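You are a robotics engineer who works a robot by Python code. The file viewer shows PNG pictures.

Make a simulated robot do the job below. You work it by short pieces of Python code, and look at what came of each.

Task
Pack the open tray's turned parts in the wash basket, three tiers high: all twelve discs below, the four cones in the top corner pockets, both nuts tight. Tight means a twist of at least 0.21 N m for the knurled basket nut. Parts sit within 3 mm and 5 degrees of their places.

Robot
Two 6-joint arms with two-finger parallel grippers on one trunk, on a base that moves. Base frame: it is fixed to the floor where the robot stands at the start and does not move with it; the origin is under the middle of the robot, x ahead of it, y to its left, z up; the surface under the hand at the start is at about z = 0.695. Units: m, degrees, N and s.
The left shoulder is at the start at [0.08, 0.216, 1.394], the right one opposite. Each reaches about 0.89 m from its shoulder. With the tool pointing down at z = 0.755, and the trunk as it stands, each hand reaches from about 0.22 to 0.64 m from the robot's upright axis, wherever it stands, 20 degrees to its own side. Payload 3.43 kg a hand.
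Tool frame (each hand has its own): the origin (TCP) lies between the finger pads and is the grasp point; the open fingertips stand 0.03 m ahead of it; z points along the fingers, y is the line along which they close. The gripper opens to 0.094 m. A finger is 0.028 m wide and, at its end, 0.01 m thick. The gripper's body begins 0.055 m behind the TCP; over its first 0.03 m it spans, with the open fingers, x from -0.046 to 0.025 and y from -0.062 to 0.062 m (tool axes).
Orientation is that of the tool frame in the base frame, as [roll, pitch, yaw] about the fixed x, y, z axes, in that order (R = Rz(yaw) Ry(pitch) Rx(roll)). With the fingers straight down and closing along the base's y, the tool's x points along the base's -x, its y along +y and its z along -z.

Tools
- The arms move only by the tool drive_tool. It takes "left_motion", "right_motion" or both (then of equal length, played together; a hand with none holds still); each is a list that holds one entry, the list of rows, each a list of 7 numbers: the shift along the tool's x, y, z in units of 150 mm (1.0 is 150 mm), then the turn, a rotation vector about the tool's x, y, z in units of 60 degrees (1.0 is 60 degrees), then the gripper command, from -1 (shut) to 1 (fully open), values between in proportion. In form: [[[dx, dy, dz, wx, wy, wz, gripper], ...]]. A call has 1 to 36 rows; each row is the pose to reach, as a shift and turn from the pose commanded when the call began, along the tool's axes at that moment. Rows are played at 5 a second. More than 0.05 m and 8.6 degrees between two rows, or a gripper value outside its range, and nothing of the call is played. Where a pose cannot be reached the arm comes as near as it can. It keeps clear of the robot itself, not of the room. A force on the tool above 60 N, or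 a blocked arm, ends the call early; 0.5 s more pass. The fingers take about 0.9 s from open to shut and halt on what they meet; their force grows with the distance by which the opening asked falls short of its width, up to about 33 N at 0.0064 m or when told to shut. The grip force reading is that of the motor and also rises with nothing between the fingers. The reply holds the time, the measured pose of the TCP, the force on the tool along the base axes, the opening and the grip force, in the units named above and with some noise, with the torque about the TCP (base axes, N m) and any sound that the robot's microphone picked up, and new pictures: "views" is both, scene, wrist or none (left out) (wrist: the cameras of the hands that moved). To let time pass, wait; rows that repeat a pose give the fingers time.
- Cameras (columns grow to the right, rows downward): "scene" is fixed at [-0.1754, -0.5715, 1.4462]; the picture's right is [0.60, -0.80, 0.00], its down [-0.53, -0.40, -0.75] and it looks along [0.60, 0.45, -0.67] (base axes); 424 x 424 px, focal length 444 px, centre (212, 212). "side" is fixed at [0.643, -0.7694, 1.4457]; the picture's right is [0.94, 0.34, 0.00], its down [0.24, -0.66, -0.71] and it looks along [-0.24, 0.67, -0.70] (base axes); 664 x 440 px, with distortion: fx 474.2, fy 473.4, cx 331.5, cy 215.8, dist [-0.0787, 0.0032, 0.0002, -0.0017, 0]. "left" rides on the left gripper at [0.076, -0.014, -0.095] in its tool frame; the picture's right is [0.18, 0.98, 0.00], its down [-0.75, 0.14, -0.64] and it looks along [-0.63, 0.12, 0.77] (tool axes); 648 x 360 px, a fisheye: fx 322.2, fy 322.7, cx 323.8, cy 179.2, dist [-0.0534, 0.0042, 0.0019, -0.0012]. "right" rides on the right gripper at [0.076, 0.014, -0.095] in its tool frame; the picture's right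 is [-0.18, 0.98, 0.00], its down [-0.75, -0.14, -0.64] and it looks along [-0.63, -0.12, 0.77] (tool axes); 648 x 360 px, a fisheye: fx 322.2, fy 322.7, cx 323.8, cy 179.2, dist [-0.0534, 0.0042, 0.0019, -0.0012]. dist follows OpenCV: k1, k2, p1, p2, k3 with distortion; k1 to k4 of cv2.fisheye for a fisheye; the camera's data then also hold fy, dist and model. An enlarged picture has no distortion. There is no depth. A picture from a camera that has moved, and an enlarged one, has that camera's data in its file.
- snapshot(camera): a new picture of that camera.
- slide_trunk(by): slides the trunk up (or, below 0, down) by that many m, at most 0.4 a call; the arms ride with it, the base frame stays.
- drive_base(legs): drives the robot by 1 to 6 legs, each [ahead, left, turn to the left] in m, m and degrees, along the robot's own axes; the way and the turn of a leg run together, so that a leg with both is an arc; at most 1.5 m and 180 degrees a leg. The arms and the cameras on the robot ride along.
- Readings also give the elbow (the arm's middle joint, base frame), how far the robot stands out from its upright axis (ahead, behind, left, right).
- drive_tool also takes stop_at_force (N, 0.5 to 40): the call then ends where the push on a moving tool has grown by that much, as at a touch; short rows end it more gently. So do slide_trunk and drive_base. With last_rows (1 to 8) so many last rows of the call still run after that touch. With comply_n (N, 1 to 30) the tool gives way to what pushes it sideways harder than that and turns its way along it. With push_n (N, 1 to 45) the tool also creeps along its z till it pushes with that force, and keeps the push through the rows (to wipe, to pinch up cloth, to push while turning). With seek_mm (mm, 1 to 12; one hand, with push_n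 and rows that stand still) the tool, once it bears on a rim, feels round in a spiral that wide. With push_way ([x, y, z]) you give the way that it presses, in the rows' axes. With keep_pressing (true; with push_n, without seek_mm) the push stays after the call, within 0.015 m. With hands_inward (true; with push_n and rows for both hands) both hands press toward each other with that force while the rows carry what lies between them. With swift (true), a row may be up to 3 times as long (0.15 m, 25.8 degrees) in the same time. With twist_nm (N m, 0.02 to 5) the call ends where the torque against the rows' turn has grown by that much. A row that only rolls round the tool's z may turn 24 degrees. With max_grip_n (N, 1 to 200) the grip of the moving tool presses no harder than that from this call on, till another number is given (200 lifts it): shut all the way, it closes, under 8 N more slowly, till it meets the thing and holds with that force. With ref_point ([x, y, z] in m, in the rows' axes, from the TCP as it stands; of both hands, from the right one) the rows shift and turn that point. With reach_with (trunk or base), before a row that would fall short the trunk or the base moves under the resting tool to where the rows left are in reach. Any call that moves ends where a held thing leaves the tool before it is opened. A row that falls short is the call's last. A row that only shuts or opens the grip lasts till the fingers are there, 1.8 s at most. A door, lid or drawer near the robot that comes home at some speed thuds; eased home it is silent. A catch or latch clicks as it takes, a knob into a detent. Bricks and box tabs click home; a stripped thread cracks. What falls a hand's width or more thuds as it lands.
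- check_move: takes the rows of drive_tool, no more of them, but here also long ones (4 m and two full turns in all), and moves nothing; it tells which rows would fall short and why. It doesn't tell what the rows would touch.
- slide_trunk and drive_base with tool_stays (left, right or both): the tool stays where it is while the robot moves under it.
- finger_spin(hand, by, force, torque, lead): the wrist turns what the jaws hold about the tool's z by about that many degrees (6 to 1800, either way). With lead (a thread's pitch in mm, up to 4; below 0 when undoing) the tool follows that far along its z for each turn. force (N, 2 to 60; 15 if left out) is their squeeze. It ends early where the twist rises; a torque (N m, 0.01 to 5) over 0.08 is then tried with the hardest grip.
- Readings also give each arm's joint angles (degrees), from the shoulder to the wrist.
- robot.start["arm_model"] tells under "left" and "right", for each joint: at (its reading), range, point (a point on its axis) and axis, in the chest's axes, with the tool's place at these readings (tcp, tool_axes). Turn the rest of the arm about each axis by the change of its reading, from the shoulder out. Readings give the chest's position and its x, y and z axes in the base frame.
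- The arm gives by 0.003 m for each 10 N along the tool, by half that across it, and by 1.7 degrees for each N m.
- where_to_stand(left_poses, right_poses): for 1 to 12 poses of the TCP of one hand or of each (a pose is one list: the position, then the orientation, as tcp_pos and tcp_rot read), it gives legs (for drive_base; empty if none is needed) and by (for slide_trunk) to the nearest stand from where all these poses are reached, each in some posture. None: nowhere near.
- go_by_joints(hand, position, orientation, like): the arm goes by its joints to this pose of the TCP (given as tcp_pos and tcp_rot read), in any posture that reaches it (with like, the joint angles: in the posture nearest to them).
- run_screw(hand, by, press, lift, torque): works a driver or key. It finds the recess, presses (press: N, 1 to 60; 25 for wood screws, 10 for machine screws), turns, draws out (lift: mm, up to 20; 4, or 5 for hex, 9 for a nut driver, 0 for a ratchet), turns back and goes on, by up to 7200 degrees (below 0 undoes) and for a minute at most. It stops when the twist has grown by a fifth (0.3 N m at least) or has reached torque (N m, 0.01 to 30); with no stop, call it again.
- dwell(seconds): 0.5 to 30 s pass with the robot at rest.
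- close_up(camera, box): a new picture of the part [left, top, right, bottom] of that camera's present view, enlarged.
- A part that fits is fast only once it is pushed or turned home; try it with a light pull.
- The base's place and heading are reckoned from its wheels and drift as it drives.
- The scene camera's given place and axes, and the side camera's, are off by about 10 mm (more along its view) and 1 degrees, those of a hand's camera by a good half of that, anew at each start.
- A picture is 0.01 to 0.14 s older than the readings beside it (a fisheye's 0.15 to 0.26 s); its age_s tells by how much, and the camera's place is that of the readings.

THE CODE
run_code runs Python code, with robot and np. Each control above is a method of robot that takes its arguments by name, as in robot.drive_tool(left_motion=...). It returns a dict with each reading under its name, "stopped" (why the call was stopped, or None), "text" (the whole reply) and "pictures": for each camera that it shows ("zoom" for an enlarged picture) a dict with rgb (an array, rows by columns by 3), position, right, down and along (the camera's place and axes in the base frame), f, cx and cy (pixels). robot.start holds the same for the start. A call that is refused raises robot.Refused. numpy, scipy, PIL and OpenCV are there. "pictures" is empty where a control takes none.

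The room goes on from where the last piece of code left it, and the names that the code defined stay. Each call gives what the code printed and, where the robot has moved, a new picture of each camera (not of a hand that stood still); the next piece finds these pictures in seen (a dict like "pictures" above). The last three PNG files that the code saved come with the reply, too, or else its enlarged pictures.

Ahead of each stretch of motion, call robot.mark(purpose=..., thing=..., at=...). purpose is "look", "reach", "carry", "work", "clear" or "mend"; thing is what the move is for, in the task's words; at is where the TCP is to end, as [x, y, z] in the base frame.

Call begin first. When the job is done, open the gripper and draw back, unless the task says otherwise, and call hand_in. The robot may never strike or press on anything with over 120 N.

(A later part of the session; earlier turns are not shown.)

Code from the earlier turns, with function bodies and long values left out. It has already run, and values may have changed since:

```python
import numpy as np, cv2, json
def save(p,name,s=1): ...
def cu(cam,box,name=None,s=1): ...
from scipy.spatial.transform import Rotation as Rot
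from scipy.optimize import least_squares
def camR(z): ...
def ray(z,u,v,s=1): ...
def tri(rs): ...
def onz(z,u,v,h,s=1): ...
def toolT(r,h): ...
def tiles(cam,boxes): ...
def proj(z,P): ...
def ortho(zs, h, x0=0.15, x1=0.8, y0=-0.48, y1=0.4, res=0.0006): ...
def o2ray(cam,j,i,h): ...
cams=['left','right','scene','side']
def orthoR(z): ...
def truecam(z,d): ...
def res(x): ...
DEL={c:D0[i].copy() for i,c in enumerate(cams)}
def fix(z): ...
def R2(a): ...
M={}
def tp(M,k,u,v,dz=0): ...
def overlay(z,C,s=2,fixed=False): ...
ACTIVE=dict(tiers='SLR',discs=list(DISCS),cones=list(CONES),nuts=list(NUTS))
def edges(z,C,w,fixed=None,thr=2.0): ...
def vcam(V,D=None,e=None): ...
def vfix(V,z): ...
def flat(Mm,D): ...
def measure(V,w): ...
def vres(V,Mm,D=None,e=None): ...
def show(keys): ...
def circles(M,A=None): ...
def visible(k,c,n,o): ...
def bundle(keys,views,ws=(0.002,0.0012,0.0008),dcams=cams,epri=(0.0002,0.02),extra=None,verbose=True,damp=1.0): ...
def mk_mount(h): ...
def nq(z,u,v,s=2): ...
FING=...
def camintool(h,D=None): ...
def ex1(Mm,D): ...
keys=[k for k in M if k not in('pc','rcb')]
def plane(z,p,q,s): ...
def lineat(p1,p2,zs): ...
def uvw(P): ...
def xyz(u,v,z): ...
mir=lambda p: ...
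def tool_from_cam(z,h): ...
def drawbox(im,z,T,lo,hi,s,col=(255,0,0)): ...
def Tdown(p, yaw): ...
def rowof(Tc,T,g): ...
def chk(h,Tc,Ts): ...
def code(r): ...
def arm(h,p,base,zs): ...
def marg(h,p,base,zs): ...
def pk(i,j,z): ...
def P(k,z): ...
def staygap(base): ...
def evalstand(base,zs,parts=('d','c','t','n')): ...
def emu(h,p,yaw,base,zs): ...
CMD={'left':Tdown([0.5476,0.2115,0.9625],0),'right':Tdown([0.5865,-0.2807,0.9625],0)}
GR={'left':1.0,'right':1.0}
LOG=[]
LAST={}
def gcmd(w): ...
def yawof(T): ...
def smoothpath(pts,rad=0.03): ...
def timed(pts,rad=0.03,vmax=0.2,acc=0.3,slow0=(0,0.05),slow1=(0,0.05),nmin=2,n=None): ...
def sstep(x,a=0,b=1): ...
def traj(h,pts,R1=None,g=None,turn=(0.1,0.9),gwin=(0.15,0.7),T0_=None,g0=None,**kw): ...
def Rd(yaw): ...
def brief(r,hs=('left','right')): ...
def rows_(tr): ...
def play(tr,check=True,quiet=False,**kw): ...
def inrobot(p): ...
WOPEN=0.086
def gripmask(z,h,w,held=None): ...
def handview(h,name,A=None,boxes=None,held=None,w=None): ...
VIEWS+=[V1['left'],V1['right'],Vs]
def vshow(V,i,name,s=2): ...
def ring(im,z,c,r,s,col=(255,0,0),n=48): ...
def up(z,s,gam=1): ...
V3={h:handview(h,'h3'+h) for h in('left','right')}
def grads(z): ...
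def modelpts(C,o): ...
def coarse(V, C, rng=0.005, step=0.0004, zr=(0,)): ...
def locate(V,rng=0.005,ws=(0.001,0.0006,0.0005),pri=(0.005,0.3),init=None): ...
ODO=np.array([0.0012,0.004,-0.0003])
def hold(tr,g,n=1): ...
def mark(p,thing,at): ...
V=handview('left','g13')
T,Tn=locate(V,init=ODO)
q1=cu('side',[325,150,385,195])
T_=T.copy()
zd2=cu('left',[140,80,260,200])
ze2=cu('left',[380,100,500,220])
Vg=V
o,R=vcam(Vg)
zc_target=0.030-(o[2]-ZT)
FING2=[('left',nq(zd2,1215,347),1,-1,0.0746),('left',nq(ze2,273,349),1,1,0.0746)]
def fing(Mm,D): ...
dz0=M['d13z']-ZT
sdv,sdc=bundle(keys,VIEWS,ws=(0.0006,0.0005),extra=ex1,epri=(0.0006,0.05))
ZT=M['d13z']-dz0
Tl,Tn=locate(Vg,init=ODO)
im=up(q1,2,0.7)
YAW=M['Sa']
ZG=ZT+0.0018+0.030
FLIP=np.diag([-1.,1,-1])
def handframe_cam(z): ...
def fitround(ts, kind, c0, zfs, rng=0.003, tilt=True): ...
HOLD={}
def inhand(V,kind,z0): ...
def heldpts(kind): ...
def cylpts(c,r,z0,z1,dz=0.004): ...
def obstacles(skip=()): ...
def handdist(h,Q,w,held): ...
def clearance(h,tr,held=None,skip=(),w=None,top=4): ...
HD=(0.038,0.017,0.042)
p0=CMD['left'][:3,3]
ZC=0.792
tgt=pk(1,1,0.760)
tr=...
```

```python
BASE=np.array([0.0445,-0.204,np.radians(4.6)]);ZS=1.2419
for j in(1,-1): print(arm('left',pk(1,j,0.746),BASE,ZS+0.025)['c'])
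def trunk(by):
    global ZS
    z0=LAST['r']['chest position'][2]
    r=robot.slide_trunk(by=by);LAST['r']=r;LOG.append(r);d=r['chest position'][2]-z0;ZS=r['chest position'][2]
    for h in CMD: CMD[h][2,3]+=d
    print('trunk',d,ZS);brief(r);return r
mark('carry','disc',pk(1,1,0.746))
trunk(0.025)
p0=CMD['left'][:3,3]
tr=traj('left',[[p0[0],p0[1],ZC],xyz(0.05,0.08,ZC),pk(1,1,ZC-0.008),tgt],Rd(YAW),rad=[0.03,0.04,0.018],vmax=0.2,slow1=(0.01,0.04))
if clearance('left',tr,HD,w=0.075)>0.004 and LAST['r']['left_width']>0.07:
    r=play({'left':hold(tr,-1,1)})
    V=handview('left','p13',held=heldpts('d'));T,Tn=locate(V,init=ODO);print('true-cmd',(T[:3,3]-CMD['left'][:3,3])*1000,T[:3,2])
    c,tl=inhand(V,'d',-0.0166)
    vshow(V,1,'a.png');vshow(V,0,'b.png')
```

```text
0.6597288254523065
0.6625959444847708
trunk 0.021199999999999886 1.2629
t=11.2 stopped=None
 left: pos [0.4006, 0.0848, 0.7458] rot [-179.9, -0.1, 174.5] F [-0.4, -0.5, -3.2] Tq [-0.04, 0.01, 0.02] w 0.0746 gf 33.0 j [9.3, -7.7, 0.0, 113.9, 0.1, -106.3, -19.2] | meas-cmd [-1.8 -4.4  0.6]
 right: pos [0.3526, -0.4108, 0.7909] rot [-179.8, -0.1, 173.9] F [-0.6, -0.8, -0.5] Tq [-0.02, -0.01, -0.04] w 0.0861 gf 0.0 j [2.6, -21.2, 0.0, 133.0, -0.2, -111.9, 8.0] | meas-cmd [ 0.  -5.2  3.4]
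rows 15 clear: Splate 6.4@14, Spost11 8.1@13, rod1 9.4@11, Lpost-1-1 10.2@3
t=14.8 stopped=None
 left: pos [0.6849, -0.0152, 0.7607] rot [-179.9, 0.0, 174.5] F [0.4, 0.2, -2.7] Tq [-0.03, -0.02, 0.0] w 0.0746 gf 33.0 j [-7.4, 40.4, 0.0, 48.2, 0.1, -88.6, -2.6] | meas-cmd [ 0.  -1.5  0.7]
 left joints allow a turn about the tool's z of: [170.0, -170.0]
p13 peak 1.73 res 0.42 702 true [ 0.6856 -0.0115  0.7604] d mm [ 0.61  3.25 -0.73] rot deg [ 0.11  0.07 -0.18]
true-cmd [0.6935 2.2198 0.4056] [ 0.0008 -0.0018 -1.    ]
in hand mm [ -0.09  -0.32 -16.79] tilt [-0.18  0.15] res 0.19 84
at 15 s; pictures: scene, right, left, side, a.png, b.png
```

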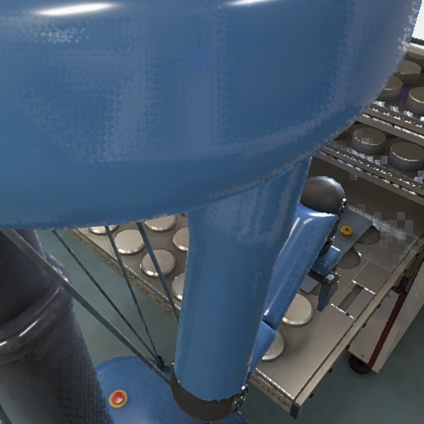

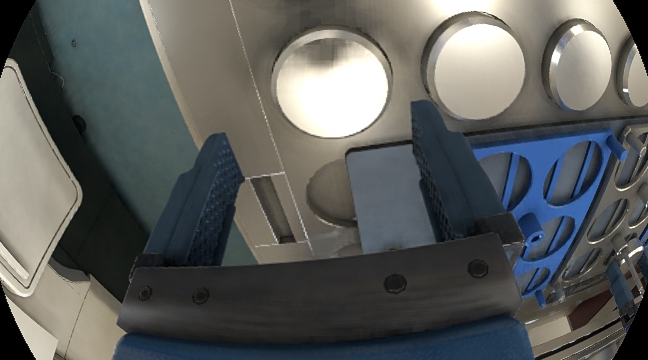

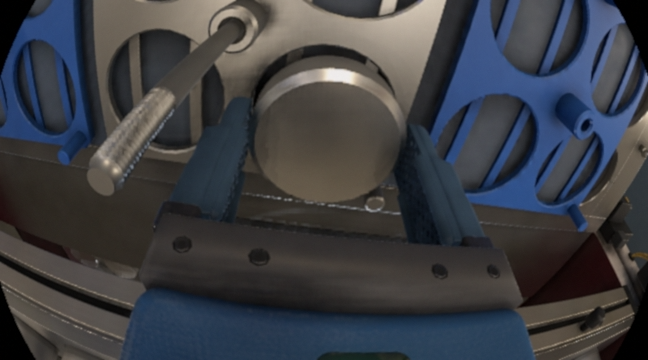

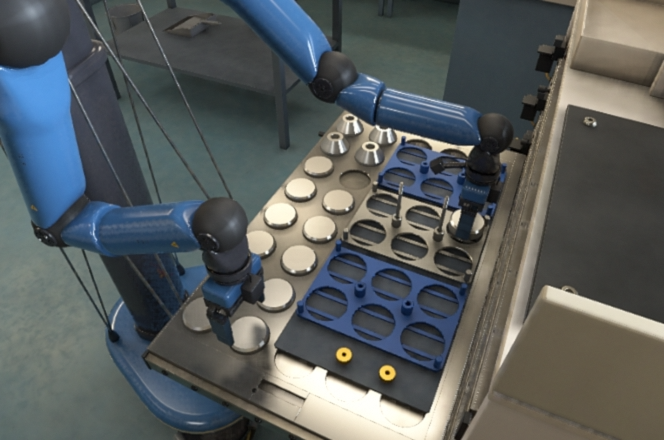

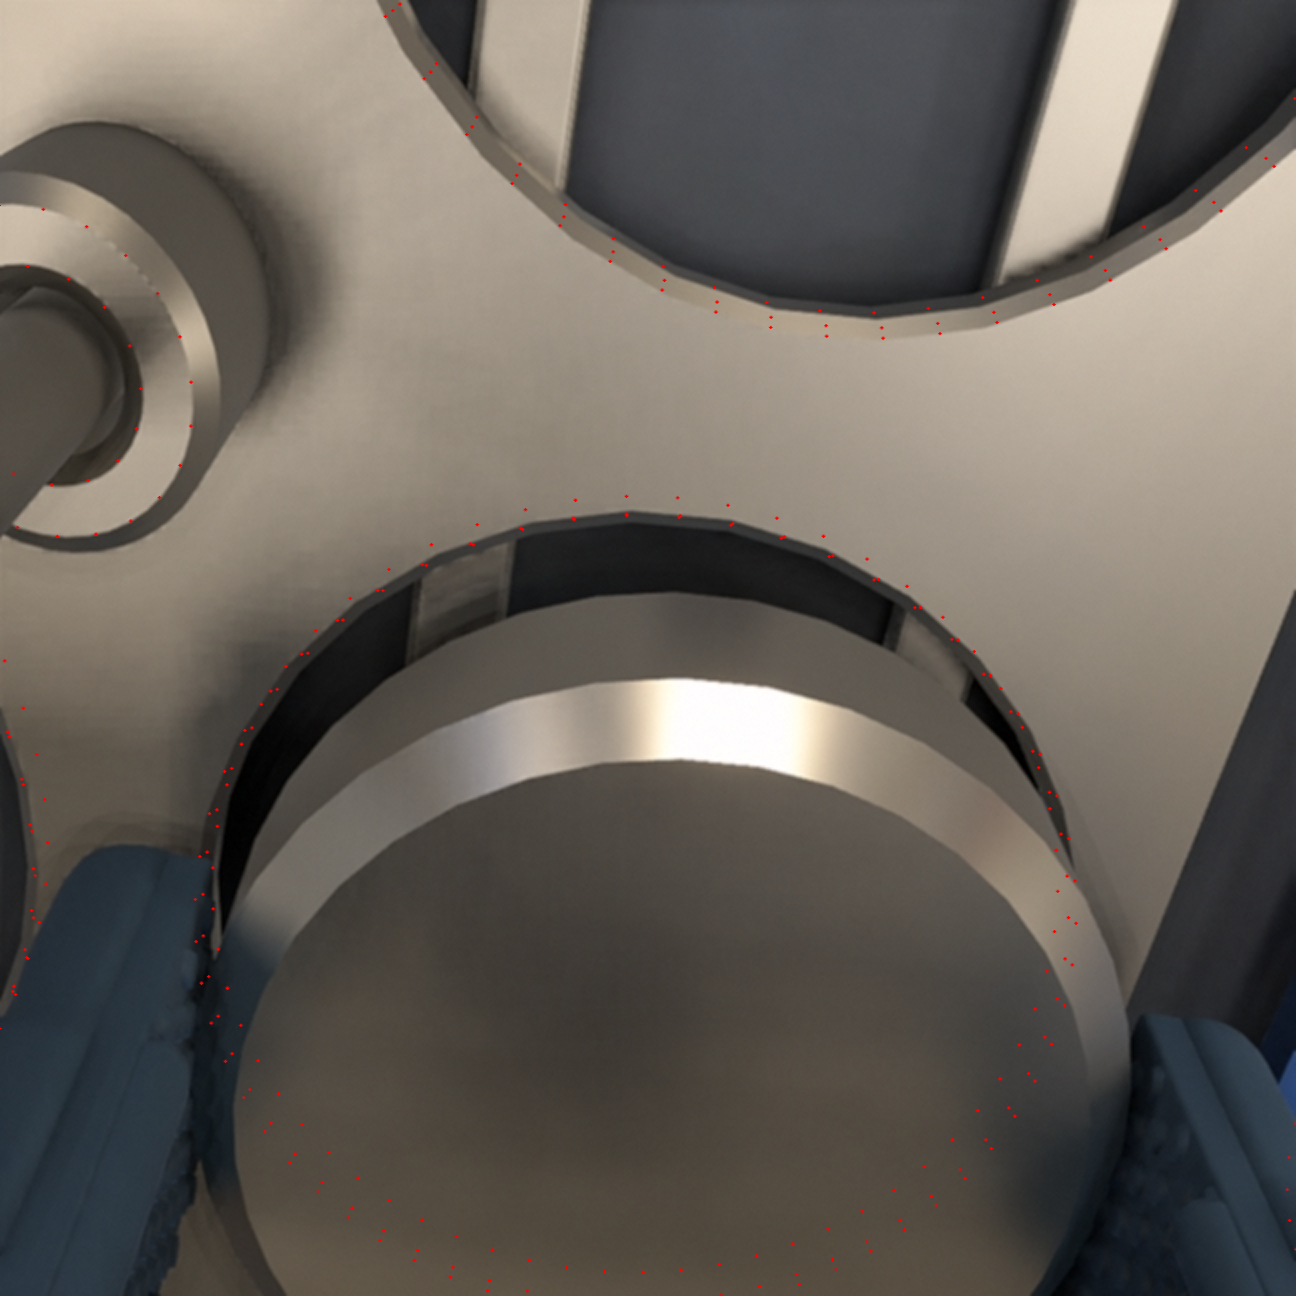

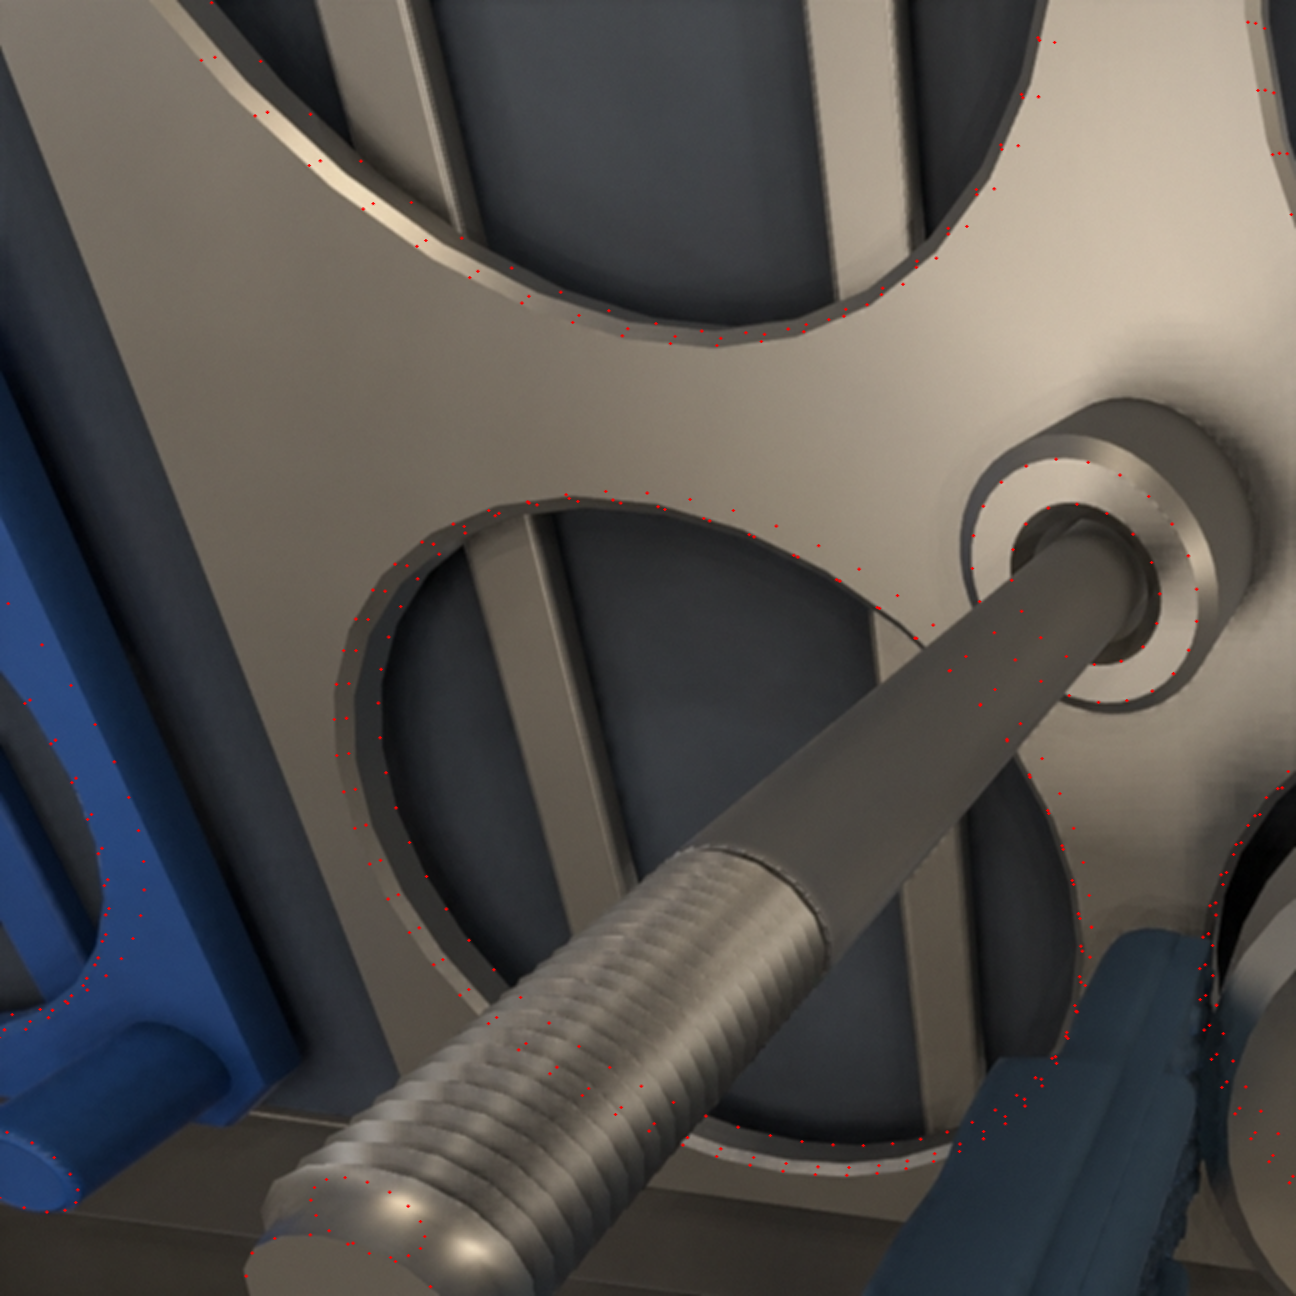

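```python
M.update(rp=0.0392,pc=0.0012,pt=0.006)
T,Tn=locate(V,init=ODO);bundle(['rp','pt','rpo'],[V],ws=(0.0005,),dcams=[],epri=(0.005,0.3));show(['rp','pt','rpo'])
T,Tn=locate(V,init=ODO)
def partpos(T,c): return T[:3,3]+T[:3,:3]@FLIP@c
e=pk(1,1,0)-partpos(T,c);e[2]=0;print('corr',e*1000)
off=T[:3,3]-CMD['left'][:3,3]
p0=CMD['left'][:3,3];p1=p0+e;
tr=traj('left',[[p1[0],p1[1],p0[2]-0.003],[p1[0],p1[1],0.7435-off[2]]],rad=0.003,vmax=0.02)
mark('carry','disc',pk(1,1,0.746))
r=play({'left':tr},stop_at_force=4);print(r['text'][:300])
V=handview('left','p13b',held=heldpts('d'));T,Tn=locate(V,init=ODO);print('true-cmd',(T[:3,3]-CMD['left'][:3,3])*1000,T[:3,2])
c,tl=inhand(V,'d',-0.0166);pp=partpos(T,c);print('disc',pp,(pp-pk(1,1,M['Sz']))*1000)
vshow(V,1,'a.png')
```

```text
p13 peak 1.63 res 0.38 683 true [ 0.6856 -0.0115  0.7603] d mm [ 0.62  3.25 -0.83] rot deg [ 0.11  0.06 -0.17]
0.0005 686 median px 0.286 prior 1.0
rp 39.35, pt 5.97, rpo 40.52
p13 peak 1.68 res 0.30 697 true [ 0.6856 -0.0115  0.7604] d mm [ 0.6   3.25 -0.73] rot deg [ 0.1   0.06 -0.17]
corr [-0.584  -1.8898  0.    ]
t=16.1 stopped=None
 left: pos [0.6835, -0.0185, 0.7459] rot [180.0, 0.1, 174.5] F [2.0, 0.5, -2.9] Tq [0.03, -0.05, -0.01] w 0.0746 gf 33.4 j [-7.7, 40.5, 0.0, 45.2, 0.0, -85.6, -2.3] | meas-cmd [-0.8 -2.9  2.8]
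 left joints allow a turn about the tool's z of: [170.0, -170.0]
time: 16.1
left_tcp_pos: [0.6835, -0.0185, 0.7459]
left_tcp_rot: [180.0, 0.1, 174.5]
left_force: [2.0, 0.5, -2.9]
left_ft_torque: [0.03, -0.05, -0.01]
left_width: 0.0746
left_grip_force: 33.4
left_joint angles: [-7.7, 40.5, 0.0, 45.2, 0.0, -85.6, -2.3]
left_elbow: [0.3706, -0.0008, 1.0116]
right_tcp
p13b peak 1.68 res 0.29 583 true [ 0.6837 -0.014   0.7464] d mm [1.42 3.05 0.78] rot deg [-0.15  0.05 -0.16]
true-cmd [-0.6063  1.6539  3.3422] [ 0.0012 -0.0015 -1.    ]
in hand mm [ -0.09  -0.32 -16.79] tilt [-0.17  0.16] res 0.20 84
disc [ 0.6836 -0.0143  0.7296] [-1.2939 -0.5697 17.1888]
at 16 s; pictures: scene, left, side, a.png
```

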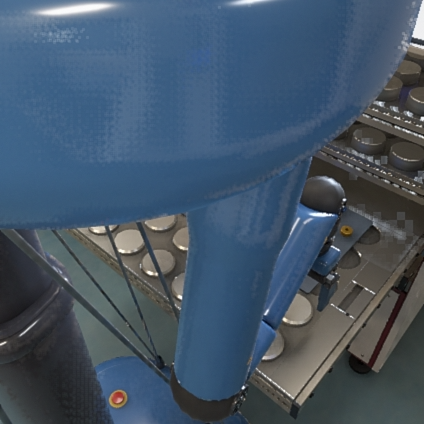

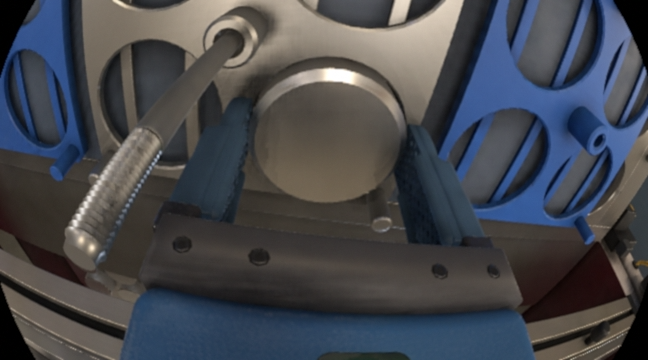

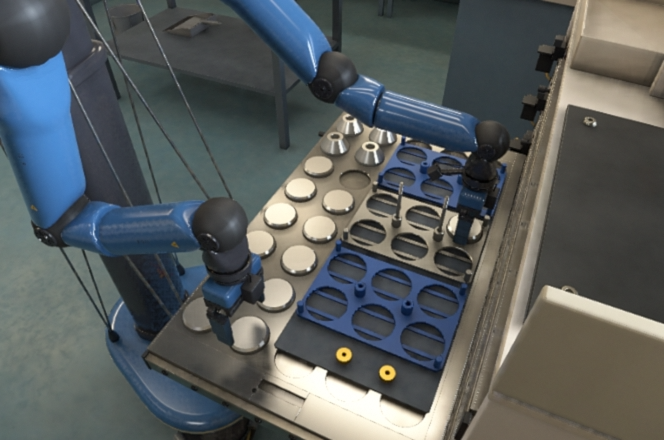

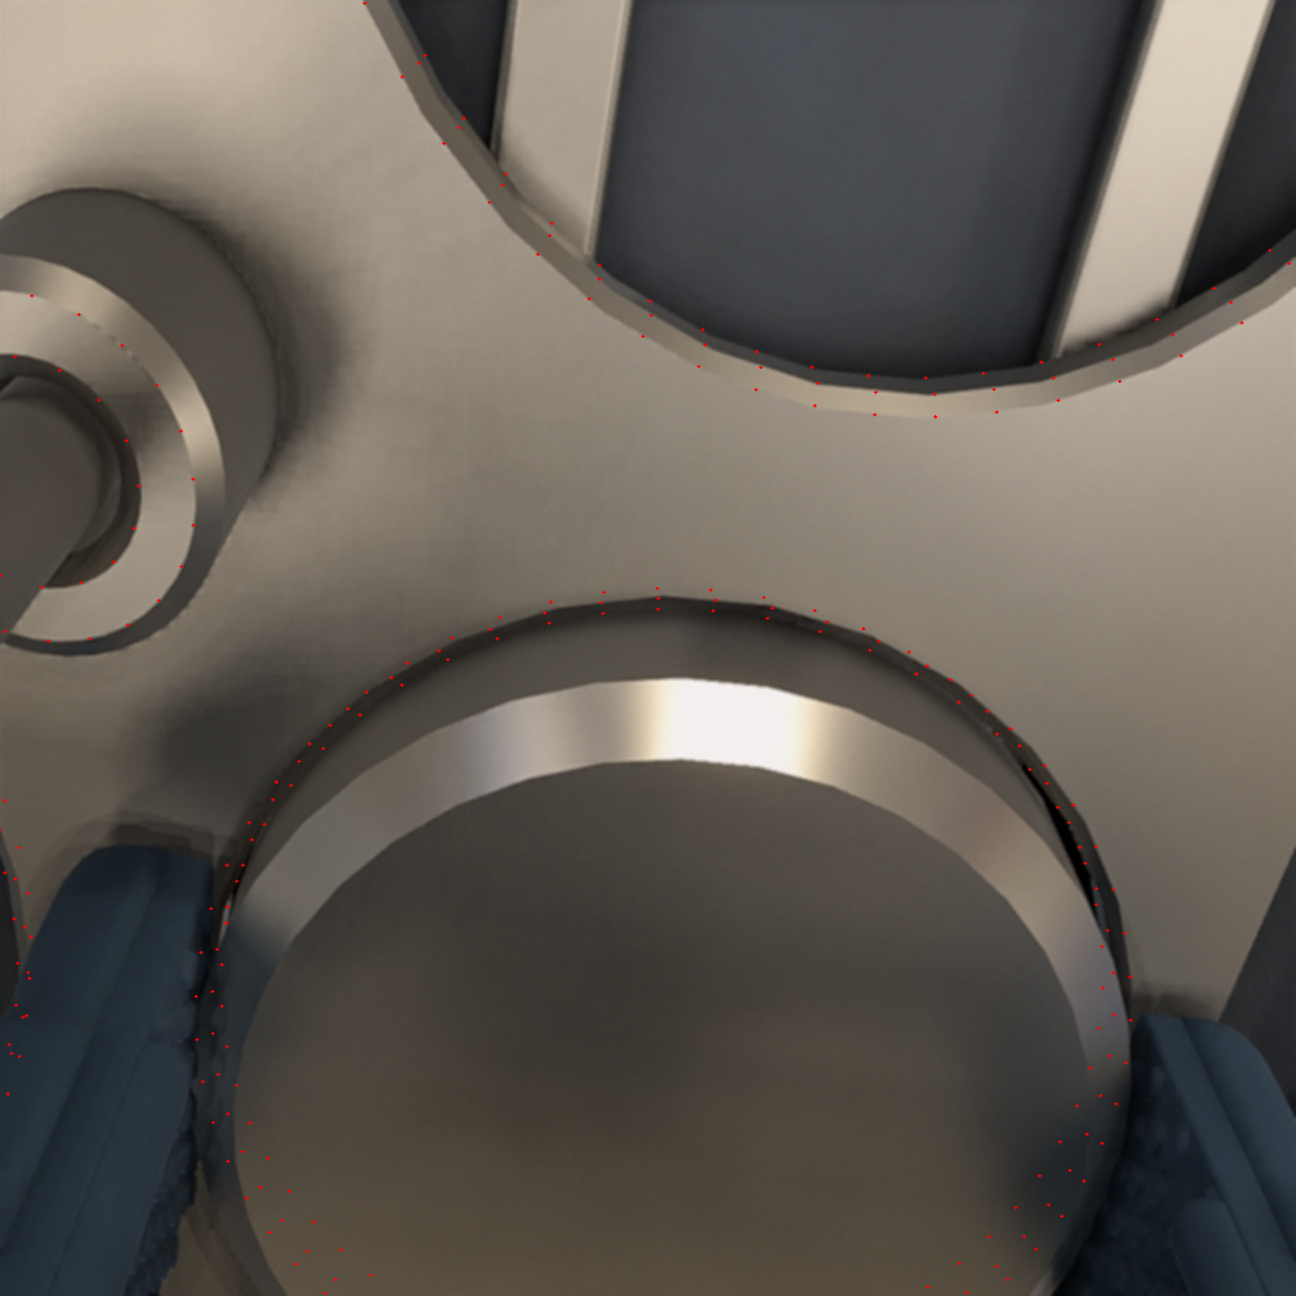

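```python
zf=handframe_cam(V['tiles'][1])
for (u,v) in ((672,591),(680,678),(400,668),(900,650)):
    o,d=ray(zf,u,v,2);oo=o[:2]-c[:2];A_=d[:2]@d[:2];B_=2*oo@d[:2];C_=oo@oo-0.038**2;t=(-B_-np.sqrt(B_*B_-4*A_*C_))/(2*A_);print('below top mm',(c[2]-(o+t*d)[2])*1000)
r=robot.dwell(seconds=0.6);LAST['r']=r;brief(r,['left'])
V=handview('left','p13c',held=heldpts('d'));T,Tn=locate(V,init=ODO);print('true-cmd',(T[:3,3]-CMD['left'][:3,3])*1000,T[:3,2])
c,tl=inhand(V,'d',-0.0166);pp=partpos(T,c);print('disc',pp,(pp-pk(1,1,M['Sz']))*1000)
save(V['tiles'][1],'a.png')
```

```text
below top mm 22.468479440537564
below top mm 4.0880093572729095
below top mm 22.754393477142866
below top mm 24.082676401490783
t=16.7 stopped=None
 left: pos [0.6835, -0.0186, 0.7459] rot [180.0, 0.0, 174.5] F [2.3, 2.1, -1.1] Tq [0.04, -0.03, 0.01] w 0.0746 gf 32.8 j [-7.7, 40.5, 0.0, 45.3, 0.0, -85.6, -2.3] | meas-cmd [-0.8 -3.   2.8]
 left_mean force: [1.84, 0.77, -1.39]
 right_mean force: [0.06, -0.14, -0.14]
p13c peak 1.77 res 0.28 574 true [ 0.6837 -0.0142  0.7451] d mm [ 1.42  2.85 -0.55] rot deg [-0.1  -0.07 -0.16]
true-cmd [-0.6179  1.47    2.0051] [ 0.0031 -0.0002 -1.    ]
in hand mm [ -0.08  -0.31 -16.84] tilt [-0.22  0.23] res 0.19 83
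disc [ 0.6836 -0.0145  0.7283] [-1.264  -0.7287 15.8068]
at 17 s; pictures: scene, side, a.png
```

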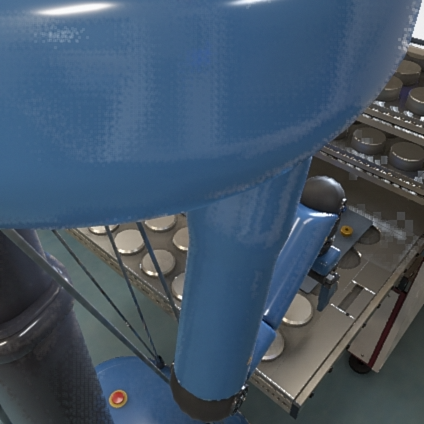

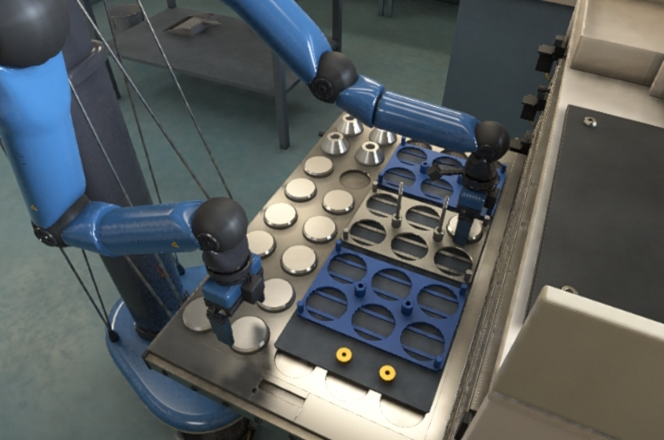

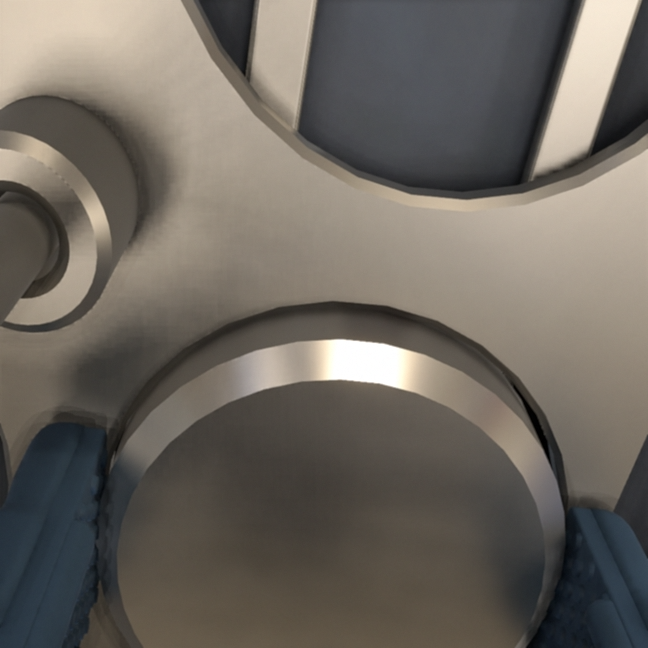

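```python
ACTIVE['full']=[]
def partcheck(V,k,kind,c0):
    ts=[dict(z) for z in (V['tiles'][1],V['tiles'][3])];w=LAST['r'][V['cam']+'_width']
    for z in ts: z['mask']=gripmask(z,V['cam'],w)
    c,tl,m,n=fitround(ts,kind,c0,[vfix(V,z) for z in ts]);return c,tl,m,n
def release(h,k,tier,i,j,kind='d',rise=0.032):
    p0=CMD[h][:3,3].copy();p1=p0+[0,0,rise];mark('clear','disc' if kind=='d' else 'cone',p1)
    g=gcmd(WOPEN);tr=[(CMD[h].copy(),g)]+traj(h,[p1],g0=g,vmax=0.08,acc=0.25);tr=hold(tr,g,2)
    r=play({h:tr},quiet=True)
    ACTIVE['full']=list(ACTIVE['full'])+[(tier,i,j)]
    V=handview(h,'r'+k,held=None)
    top=M[tier+'z']+(0.0158 if kind=='d' else 0.039);c0=np.array(tp(M,tier,i*M['px'],j*M['py']/2));c0[2]=top
    M[k+'x'],M[k+'y'],M[k+'z']=c0
    T,Tn=locate(V,init=ODO);OFF[h]=T[:3,3]-CMD[h][:3,3]
    c,tl,m,n=partcheck(V,k,kind,c0);M[k+'x'],M[k+'y'],M[k+'z']=c;ACTIVE['discs' if kind=='d' else 'cones'].append(k)
    print(f'SEAT {k}: off mm',np.round((c-c0)*1000,2),'tilt',np.round(tl,2),'res %.2f'%m,n,'| true-cmd',np.round(OFF[h]*1000,1),'F',r[h+'_force']);return V
OFF={}
print(LAST['r']['chest position'])
V=release('left','d13','S',1,1)
V['A']=dict(ACTIVE);vshow(V,1,'a.png')
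```

```text
[0.0438, -0.2075, 1.263]
rd13 peak 1.71 res 0.27 737 true [ 0.6824 -0.0148  0.7759] d mm [ 0.45  2.6  -1.13] rot deg [ 0.   -0.01 -0.16]
SEAT d13: off mm [-1.24 -0.77 -0.13] tilt [-0.02  0.11] res 0.14 74 | true-cmd [-1.9  0.9  0.8] F [-0.5, 0.0, 0.2]
at 19 s; pictures: scene, left, side, a.png
```

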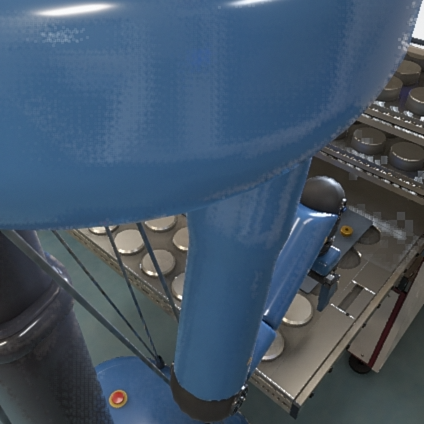

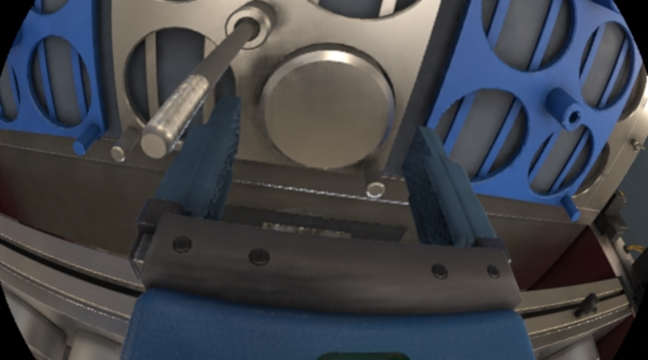

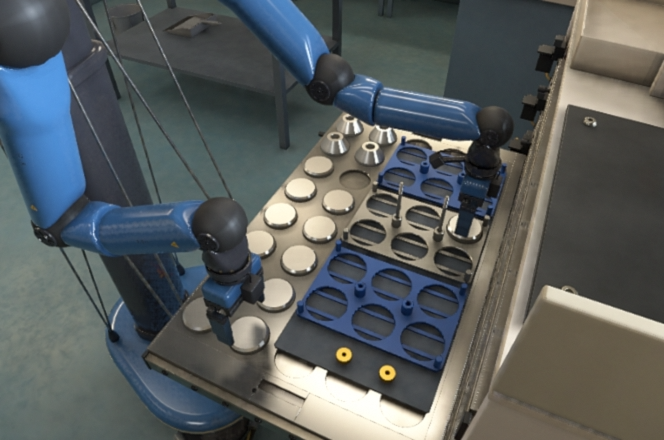

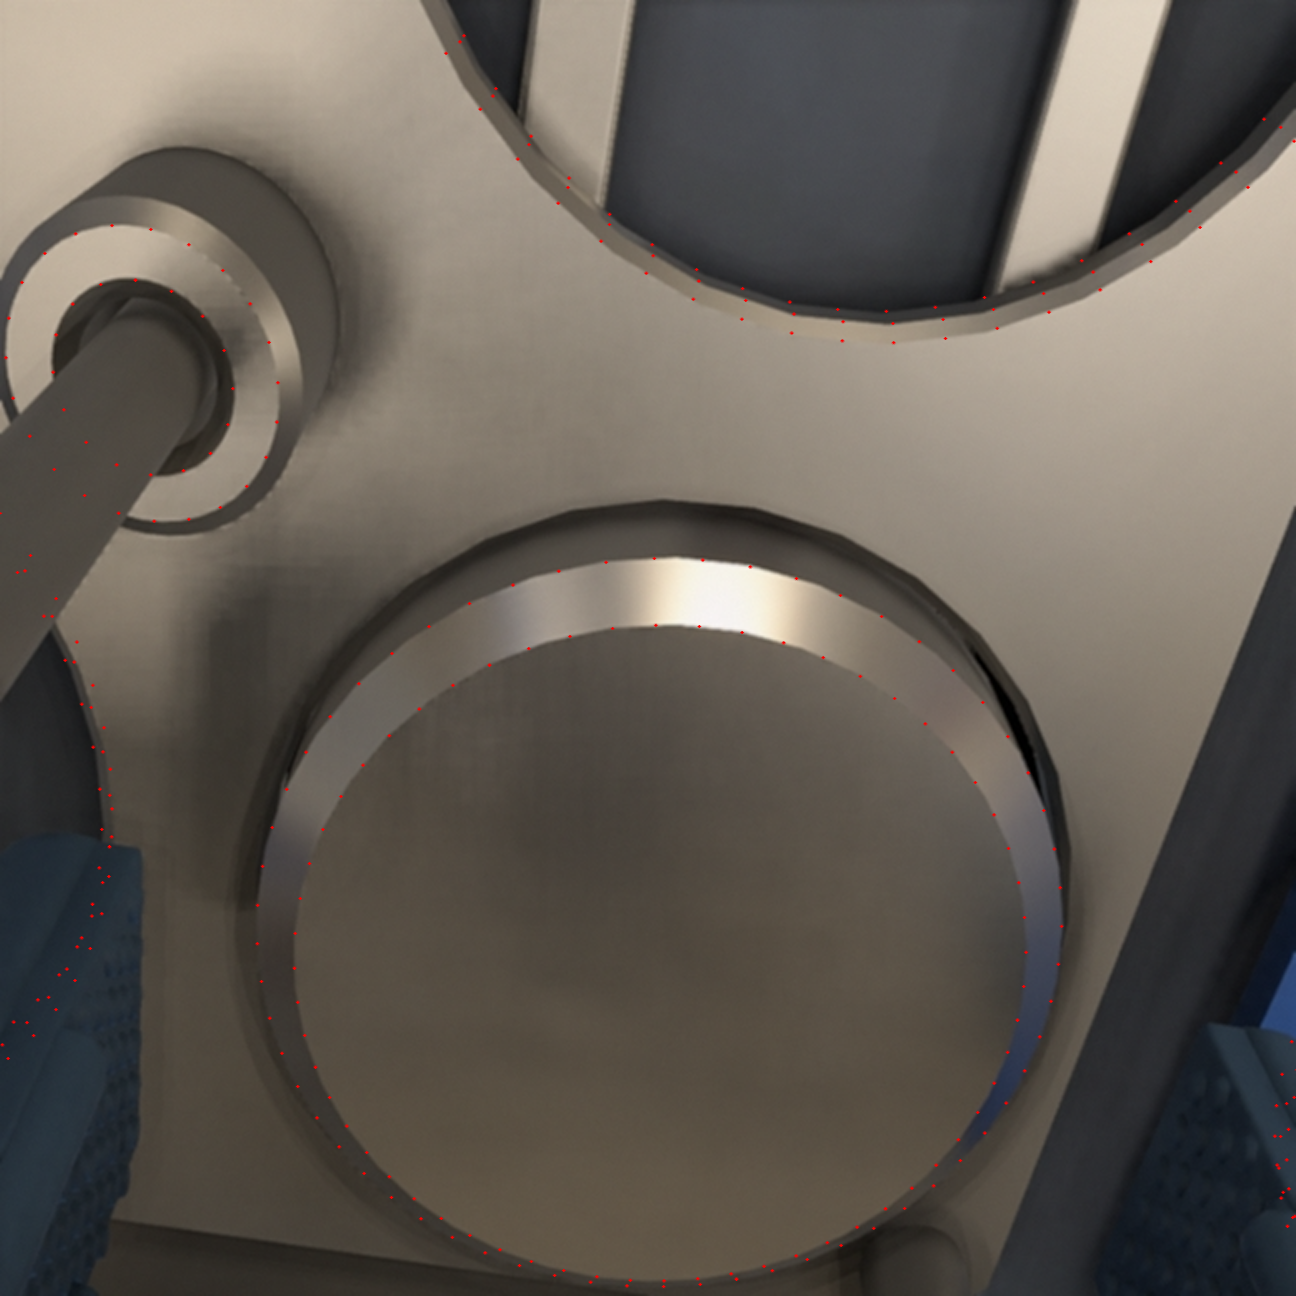

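```python
def look(h,name,held=None):
    V=handview(h,name,held=None if held is None else heldpts(held));T,Tn=locate(V,init=ODO);OFF[h]=T[:3,3]-CMD[h][:3,3];print('   true-cmd',np.round(OFF[h]*1000,1),'zaxis',T[:3,2]);return V,T
def grasp(h,k,vias,rad=0.04,off=None,hover=True,zg=None,yaw=None,zapp=0.768,thing=None):
    kind=k[0];zg=ZG if zg is None else zg;yaw=YAW if yaw is None else yaw;off=np.array(OFFP[h] if off is None else off);thing=thing or {'d':'disc','c':'cone'}[kind]
    p=P(k,zg)-off;mark('reach',thing,P(k,zg));zh=M['d03z']*0+ZT+0.0134+0.036
    pts=list(vias)+[[p[0],p[1],zapp]];rads=[rad]*len(vias)+[0.025]
    if hover:
        tr=traj(h,pts+[[p[0],p[1],zh]],Rd(yaw),gcmd(WOPEN),rad=rads,slow1=(0.008,0.04));assert clearance(h,tr)>0.003
        play({h:hold(tr,gcmd(WOPEN),2)},quiet=True);V,T=look(h,'h'+k);p=P(k,zg)-OFF[h]
        tr=traj(h,[[p[0],p[1],zh-0.006],p],rad=0.004,vmax=0.04)
    else:
        tr=traj(h,pts+[p],Rd(yaw),gcmd(WOPEN),rad=rads,slow1=(0.015,0.04));assert clearance(h,tr)>0.003
    r=play({h:hold(hold(tr,gcmd(WOPEN),1),-1,2)},quiet=True)
    print('   grip w',r[h+'_width'],'F',r.get(h+'_mean force'),r[h+'_ft_torque'])
    ACTIVE['discs' if kind=='d' else 'cones'].remove(k)
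    V,T=look(h,'g'+k,kind);c,tl=inhand(V,kind,M[k+'z']-T[2,3]);HOLD[h]=c
    assert 0.072<r[h+'_width']<0.078 and not r['stopped']
    return V,T
def carry(h,k,vias,tier,i,j,zc,rads,off=None,yaw=None,lift=None):
    kind=k[0];yaw=YAW if yaw is None else yaw;c=HOLD[h];H=0.0222 if kind=='d' else 0.0453
    ctr=np.array(tp(M,tier,i*M['px'],j*M['py']/2));zh=ctr[2]+0.005+H-c[2];off=np.array(OFFC[h] if off is None else off)
    q=ctr-Rd(yaw)@FLIP@c-off;p0=CMD[h][:3,3]
    mark('carry','disc' if kind=='d' else 'cone',[ctr[0],ctr[1],zh-0.011])
    tr=traj(h,[[p0[0],p0[1],lift or zc]]+list(vias)+[[q[0],q[1],zc-0.008],[q[0],q[1],zh-off[2]]],Rd(yaw),rad=rads,slow0=(0.011,0.04),slow1=(0.008,0.04))
    assert clearance(h,tr,(0.038,-c[2],-c[2]+H),w=0.075)>0.002
    r=play({h:hold(tr,-1,2)},quiet=True);print('   held w',r[h+'_width'],'F',r.get(h+'_mean force'))
    V,T=look(h,'p'+k,kind);c,tl=inhand(V,kind,c[2]);HOLD[h]=c
    e=ctr-partpos(T,c);print('   corr mm',np.round(e[:2]*1000,2));return V,T,e
def setdown(h,k,tier,i,j,T,e,extra=0.0012):
    kind=k[0];c=HOLD[h];top=M[tier+'z']+(0.0157 if kind=='d' else 0.0388)
    p0=CMD[h][:3,3].copy();p1=p0+[e[0],e[1],0];dz=top-partpos(T,c)[2]-extra
    tr=traj(h,[p1+[0,0,-0.003],p1+[0,0,dz]],rad=0.003,vmax=0.02)
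    r=play({h:hold(tr,-1,2)},quiet=True,stop_at_force=7)
    V,T=look(h,'s'+k,kind);c,tl=inhand(V,kind,c[2]);ctr=np.array(tp(M,tier,i*M['px'],j*M['py']/2));ctr[2]=top
    d=partpos(T,c)-ctr;print('   set: off mm',np.round(d*1000,2),'F',r.get(h+'_mean force'),r[h+'_ft_torque']);return V,d,r
OFFP={'left':[-0.001,0.0012,0.0],'right':[0,0,0.003]};OFFC={'left':[0,0.0015,0.001],'right':[0,0,0.003]}
V,T=grasp('left','d14',[xyz(0.062,0.083,0.78),xyz(-0.10,0.083,0.78)],rad=0.03)
V,T,e=carry('left','d14',[xyz(-0.11,0.078,ZC),xyz(-0.035,0.078,ZC)],'S',0,1,ZC,[0.03,0.04,0.03,0.018])
vshow(V,1,'a.png')
```

```text
rows 14 clear: Lpost-1-1 8.2@9, Spost-11 8.6@9, rod1 8.8@2, d14 9.9@13
hd14 peak 2.13 res 0.20 693 true [ 0.3911 -0.0068  0.7472] d mm [0.28 3.86 0.85] rot deg [ 0.04  0.06 -0.19]
   true-cmd [-0.9  2.7  2.8] zaxis [ 0.0027  0.0001 -1.    ]
   grip w 0.0751 F [0.32, 0.86, 0.39] [0.02, 0.04, -0.01]
gd14 peak 2.31 res 0.17 450 true [ 0.3915 -0.0092  0.7258] d mm [ 1.18  4.09 -0.24] rot deg [-0.04  0.   -0.14]
   true-cmd [-0.4  1.8  1.7] zaxis [ 0.0031  0.001  -1.    ]
in hand mm [ -0.78  -0.32 -17.55] tilt [-0.16  0.18] res 0.15 80
rows 15 clear: Splate 4.4@14, d15 9.6@0, rod-1 11.2@11, Spost-11 14.8@6
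   held w 0.0751 F [0.07, 0.04, -2.71]
pd14 peak 1.55 res 0.28 796 true [ 0.5909 -0.0038  0.7553] d mm [ 0.72  3.01 -0.6 ] rot deg [ 0.03  0.01 -0.15]
   true-cmd [-0.3  1.6 -0.9] zaxis [-0.0011 -0.0016 -1.    ]
in hand mm [ -0.75  -0.32 -17.68] tilt [-0.27  0.36] res 0.15 81
   corr mm [ 0.32 -0.1 ]
at 28 s; pictures: scene, left, side, a.png
```

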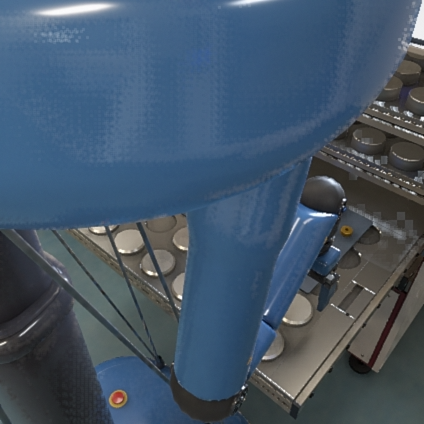

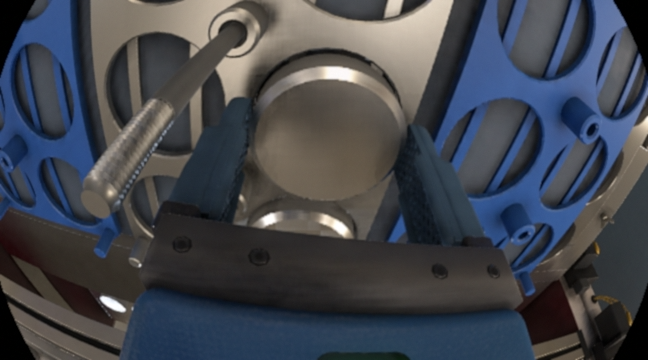

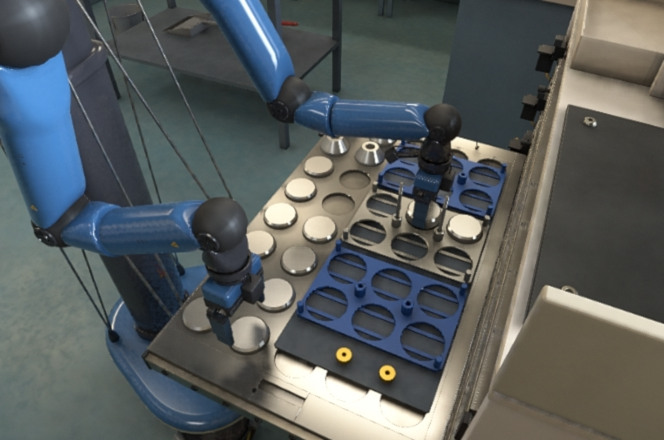

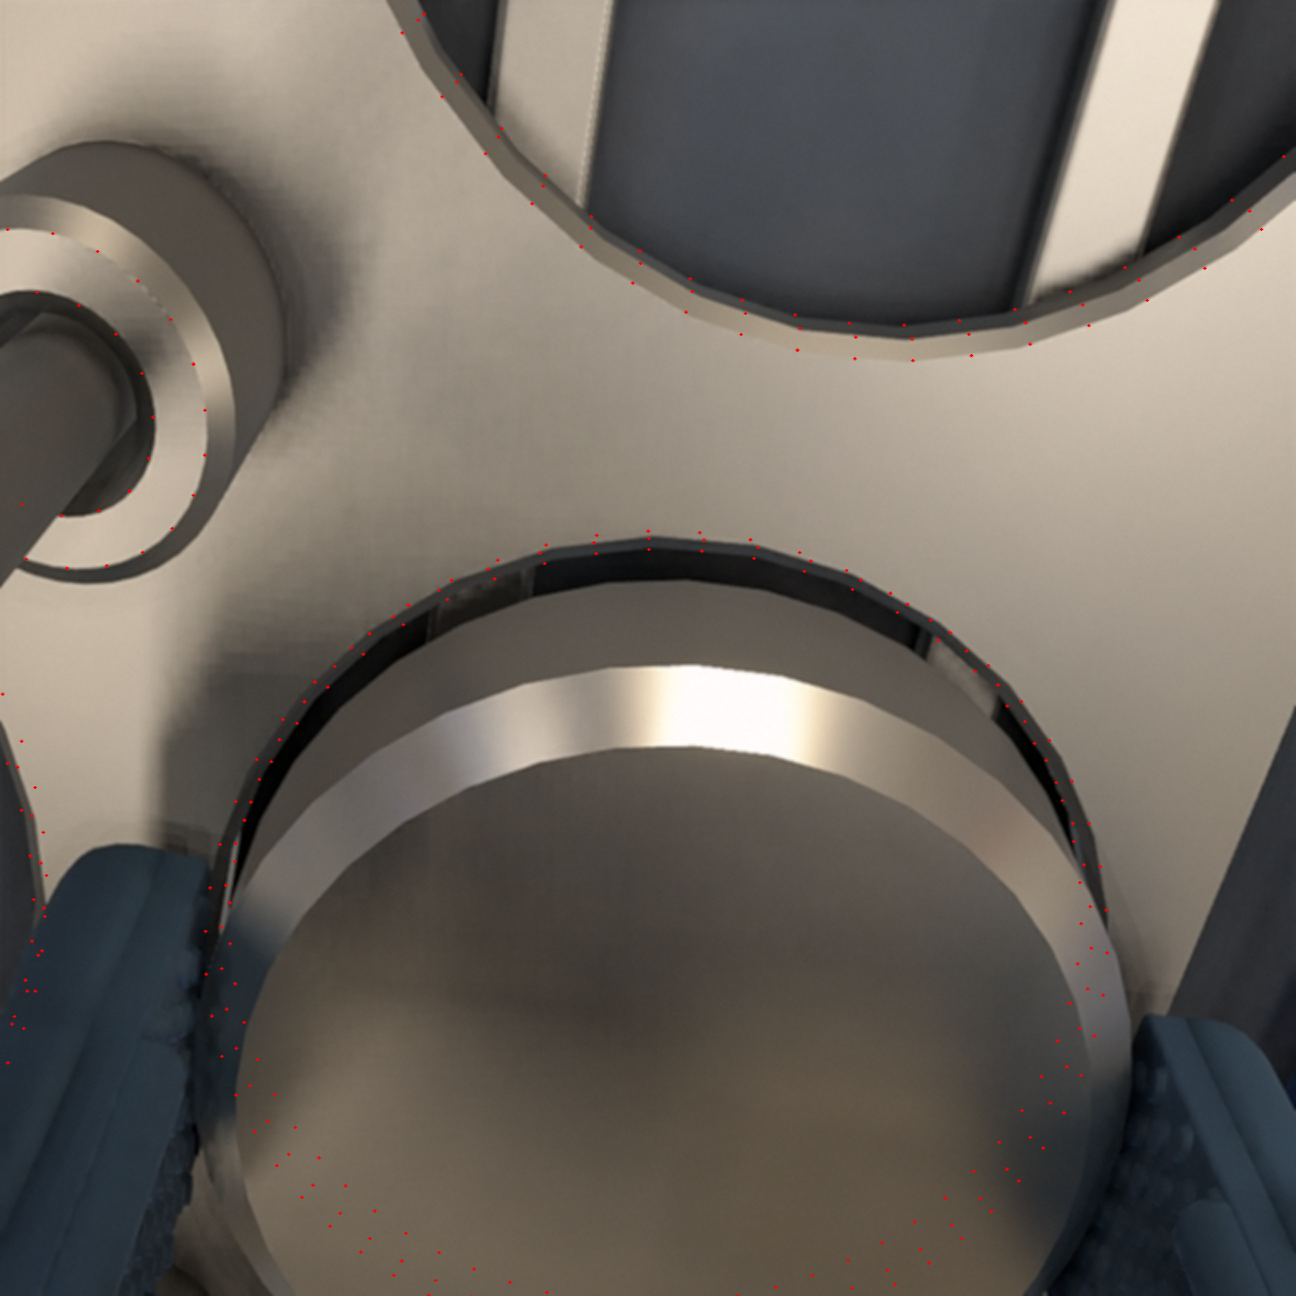

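```python
def finish(h,k,tier,i,j,T,e,rise=0.032):
    assert np.linalg.norm(e[:2])<0.004
    V,d,r=setdown(h,k,tier,i,j,T,e)
    assert abs(d[2])<0.001 and np.linalg.norm(d[:2])<0.002, 'not seated'
    return release(h,k,tier,i,j,k[0],rise)
V=finish('left','d14','S',0,1,T,e)
OFFP['left']=[-0.0005,0.0018,0.0015];OFFC['left']=[-0.0003,0.0016,-0.0005]
V,T=grasp('left','d15',[xyz(-0.035,0.083,0.78),xyz(-0.13,0.07,0.78)],rad=0.04,hover=False)
V,T,e=carry('left','d15',[xyz(0.05,-0.08,ZC)],'S',1,-1,ZC,[0.03,0.04,0.018])
vshow(V,1,'a.png')
```

```text
sd14 peak 1.52 res 0.29 713 true [ 0.5909 -0.004   0.7471] d mm [ 1.26  2.64 -0.93] rot deg [ 0.01  0.15 -0.15]
   true-cmd [-0.7  1.5  1.5] zaxis [-0.001  -0.0016 -1.    ]
in hand mm [ -0.76  -0.33 -17.57] tilt [-0.3   0.23] res 0.15 81
   set: off mm [-0.35 -0.15  1.34] F [-0.13, -0.28, -3.24] [0.03, 0.02, -0.03]
Traceback (most recent call last):
  File "code36", line 7, in <module>
    V=finish('left','d14','S',0,1,T,e)
  File "code36", line 5, in finish
    assert abs(d[2])<0.001 and np.linalg.norm(d[:2])<0.002, 'not seated'
           ^^^^^^^^^^^^^^^^^^^^^^^^^^^^^^^^^^^^^^^^^^^^^^^
AssertionError: not seated
at 29 s; pictures: scene, left, side, 491_zoom.png, 492_zoom.png, 493_zoom.png
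```

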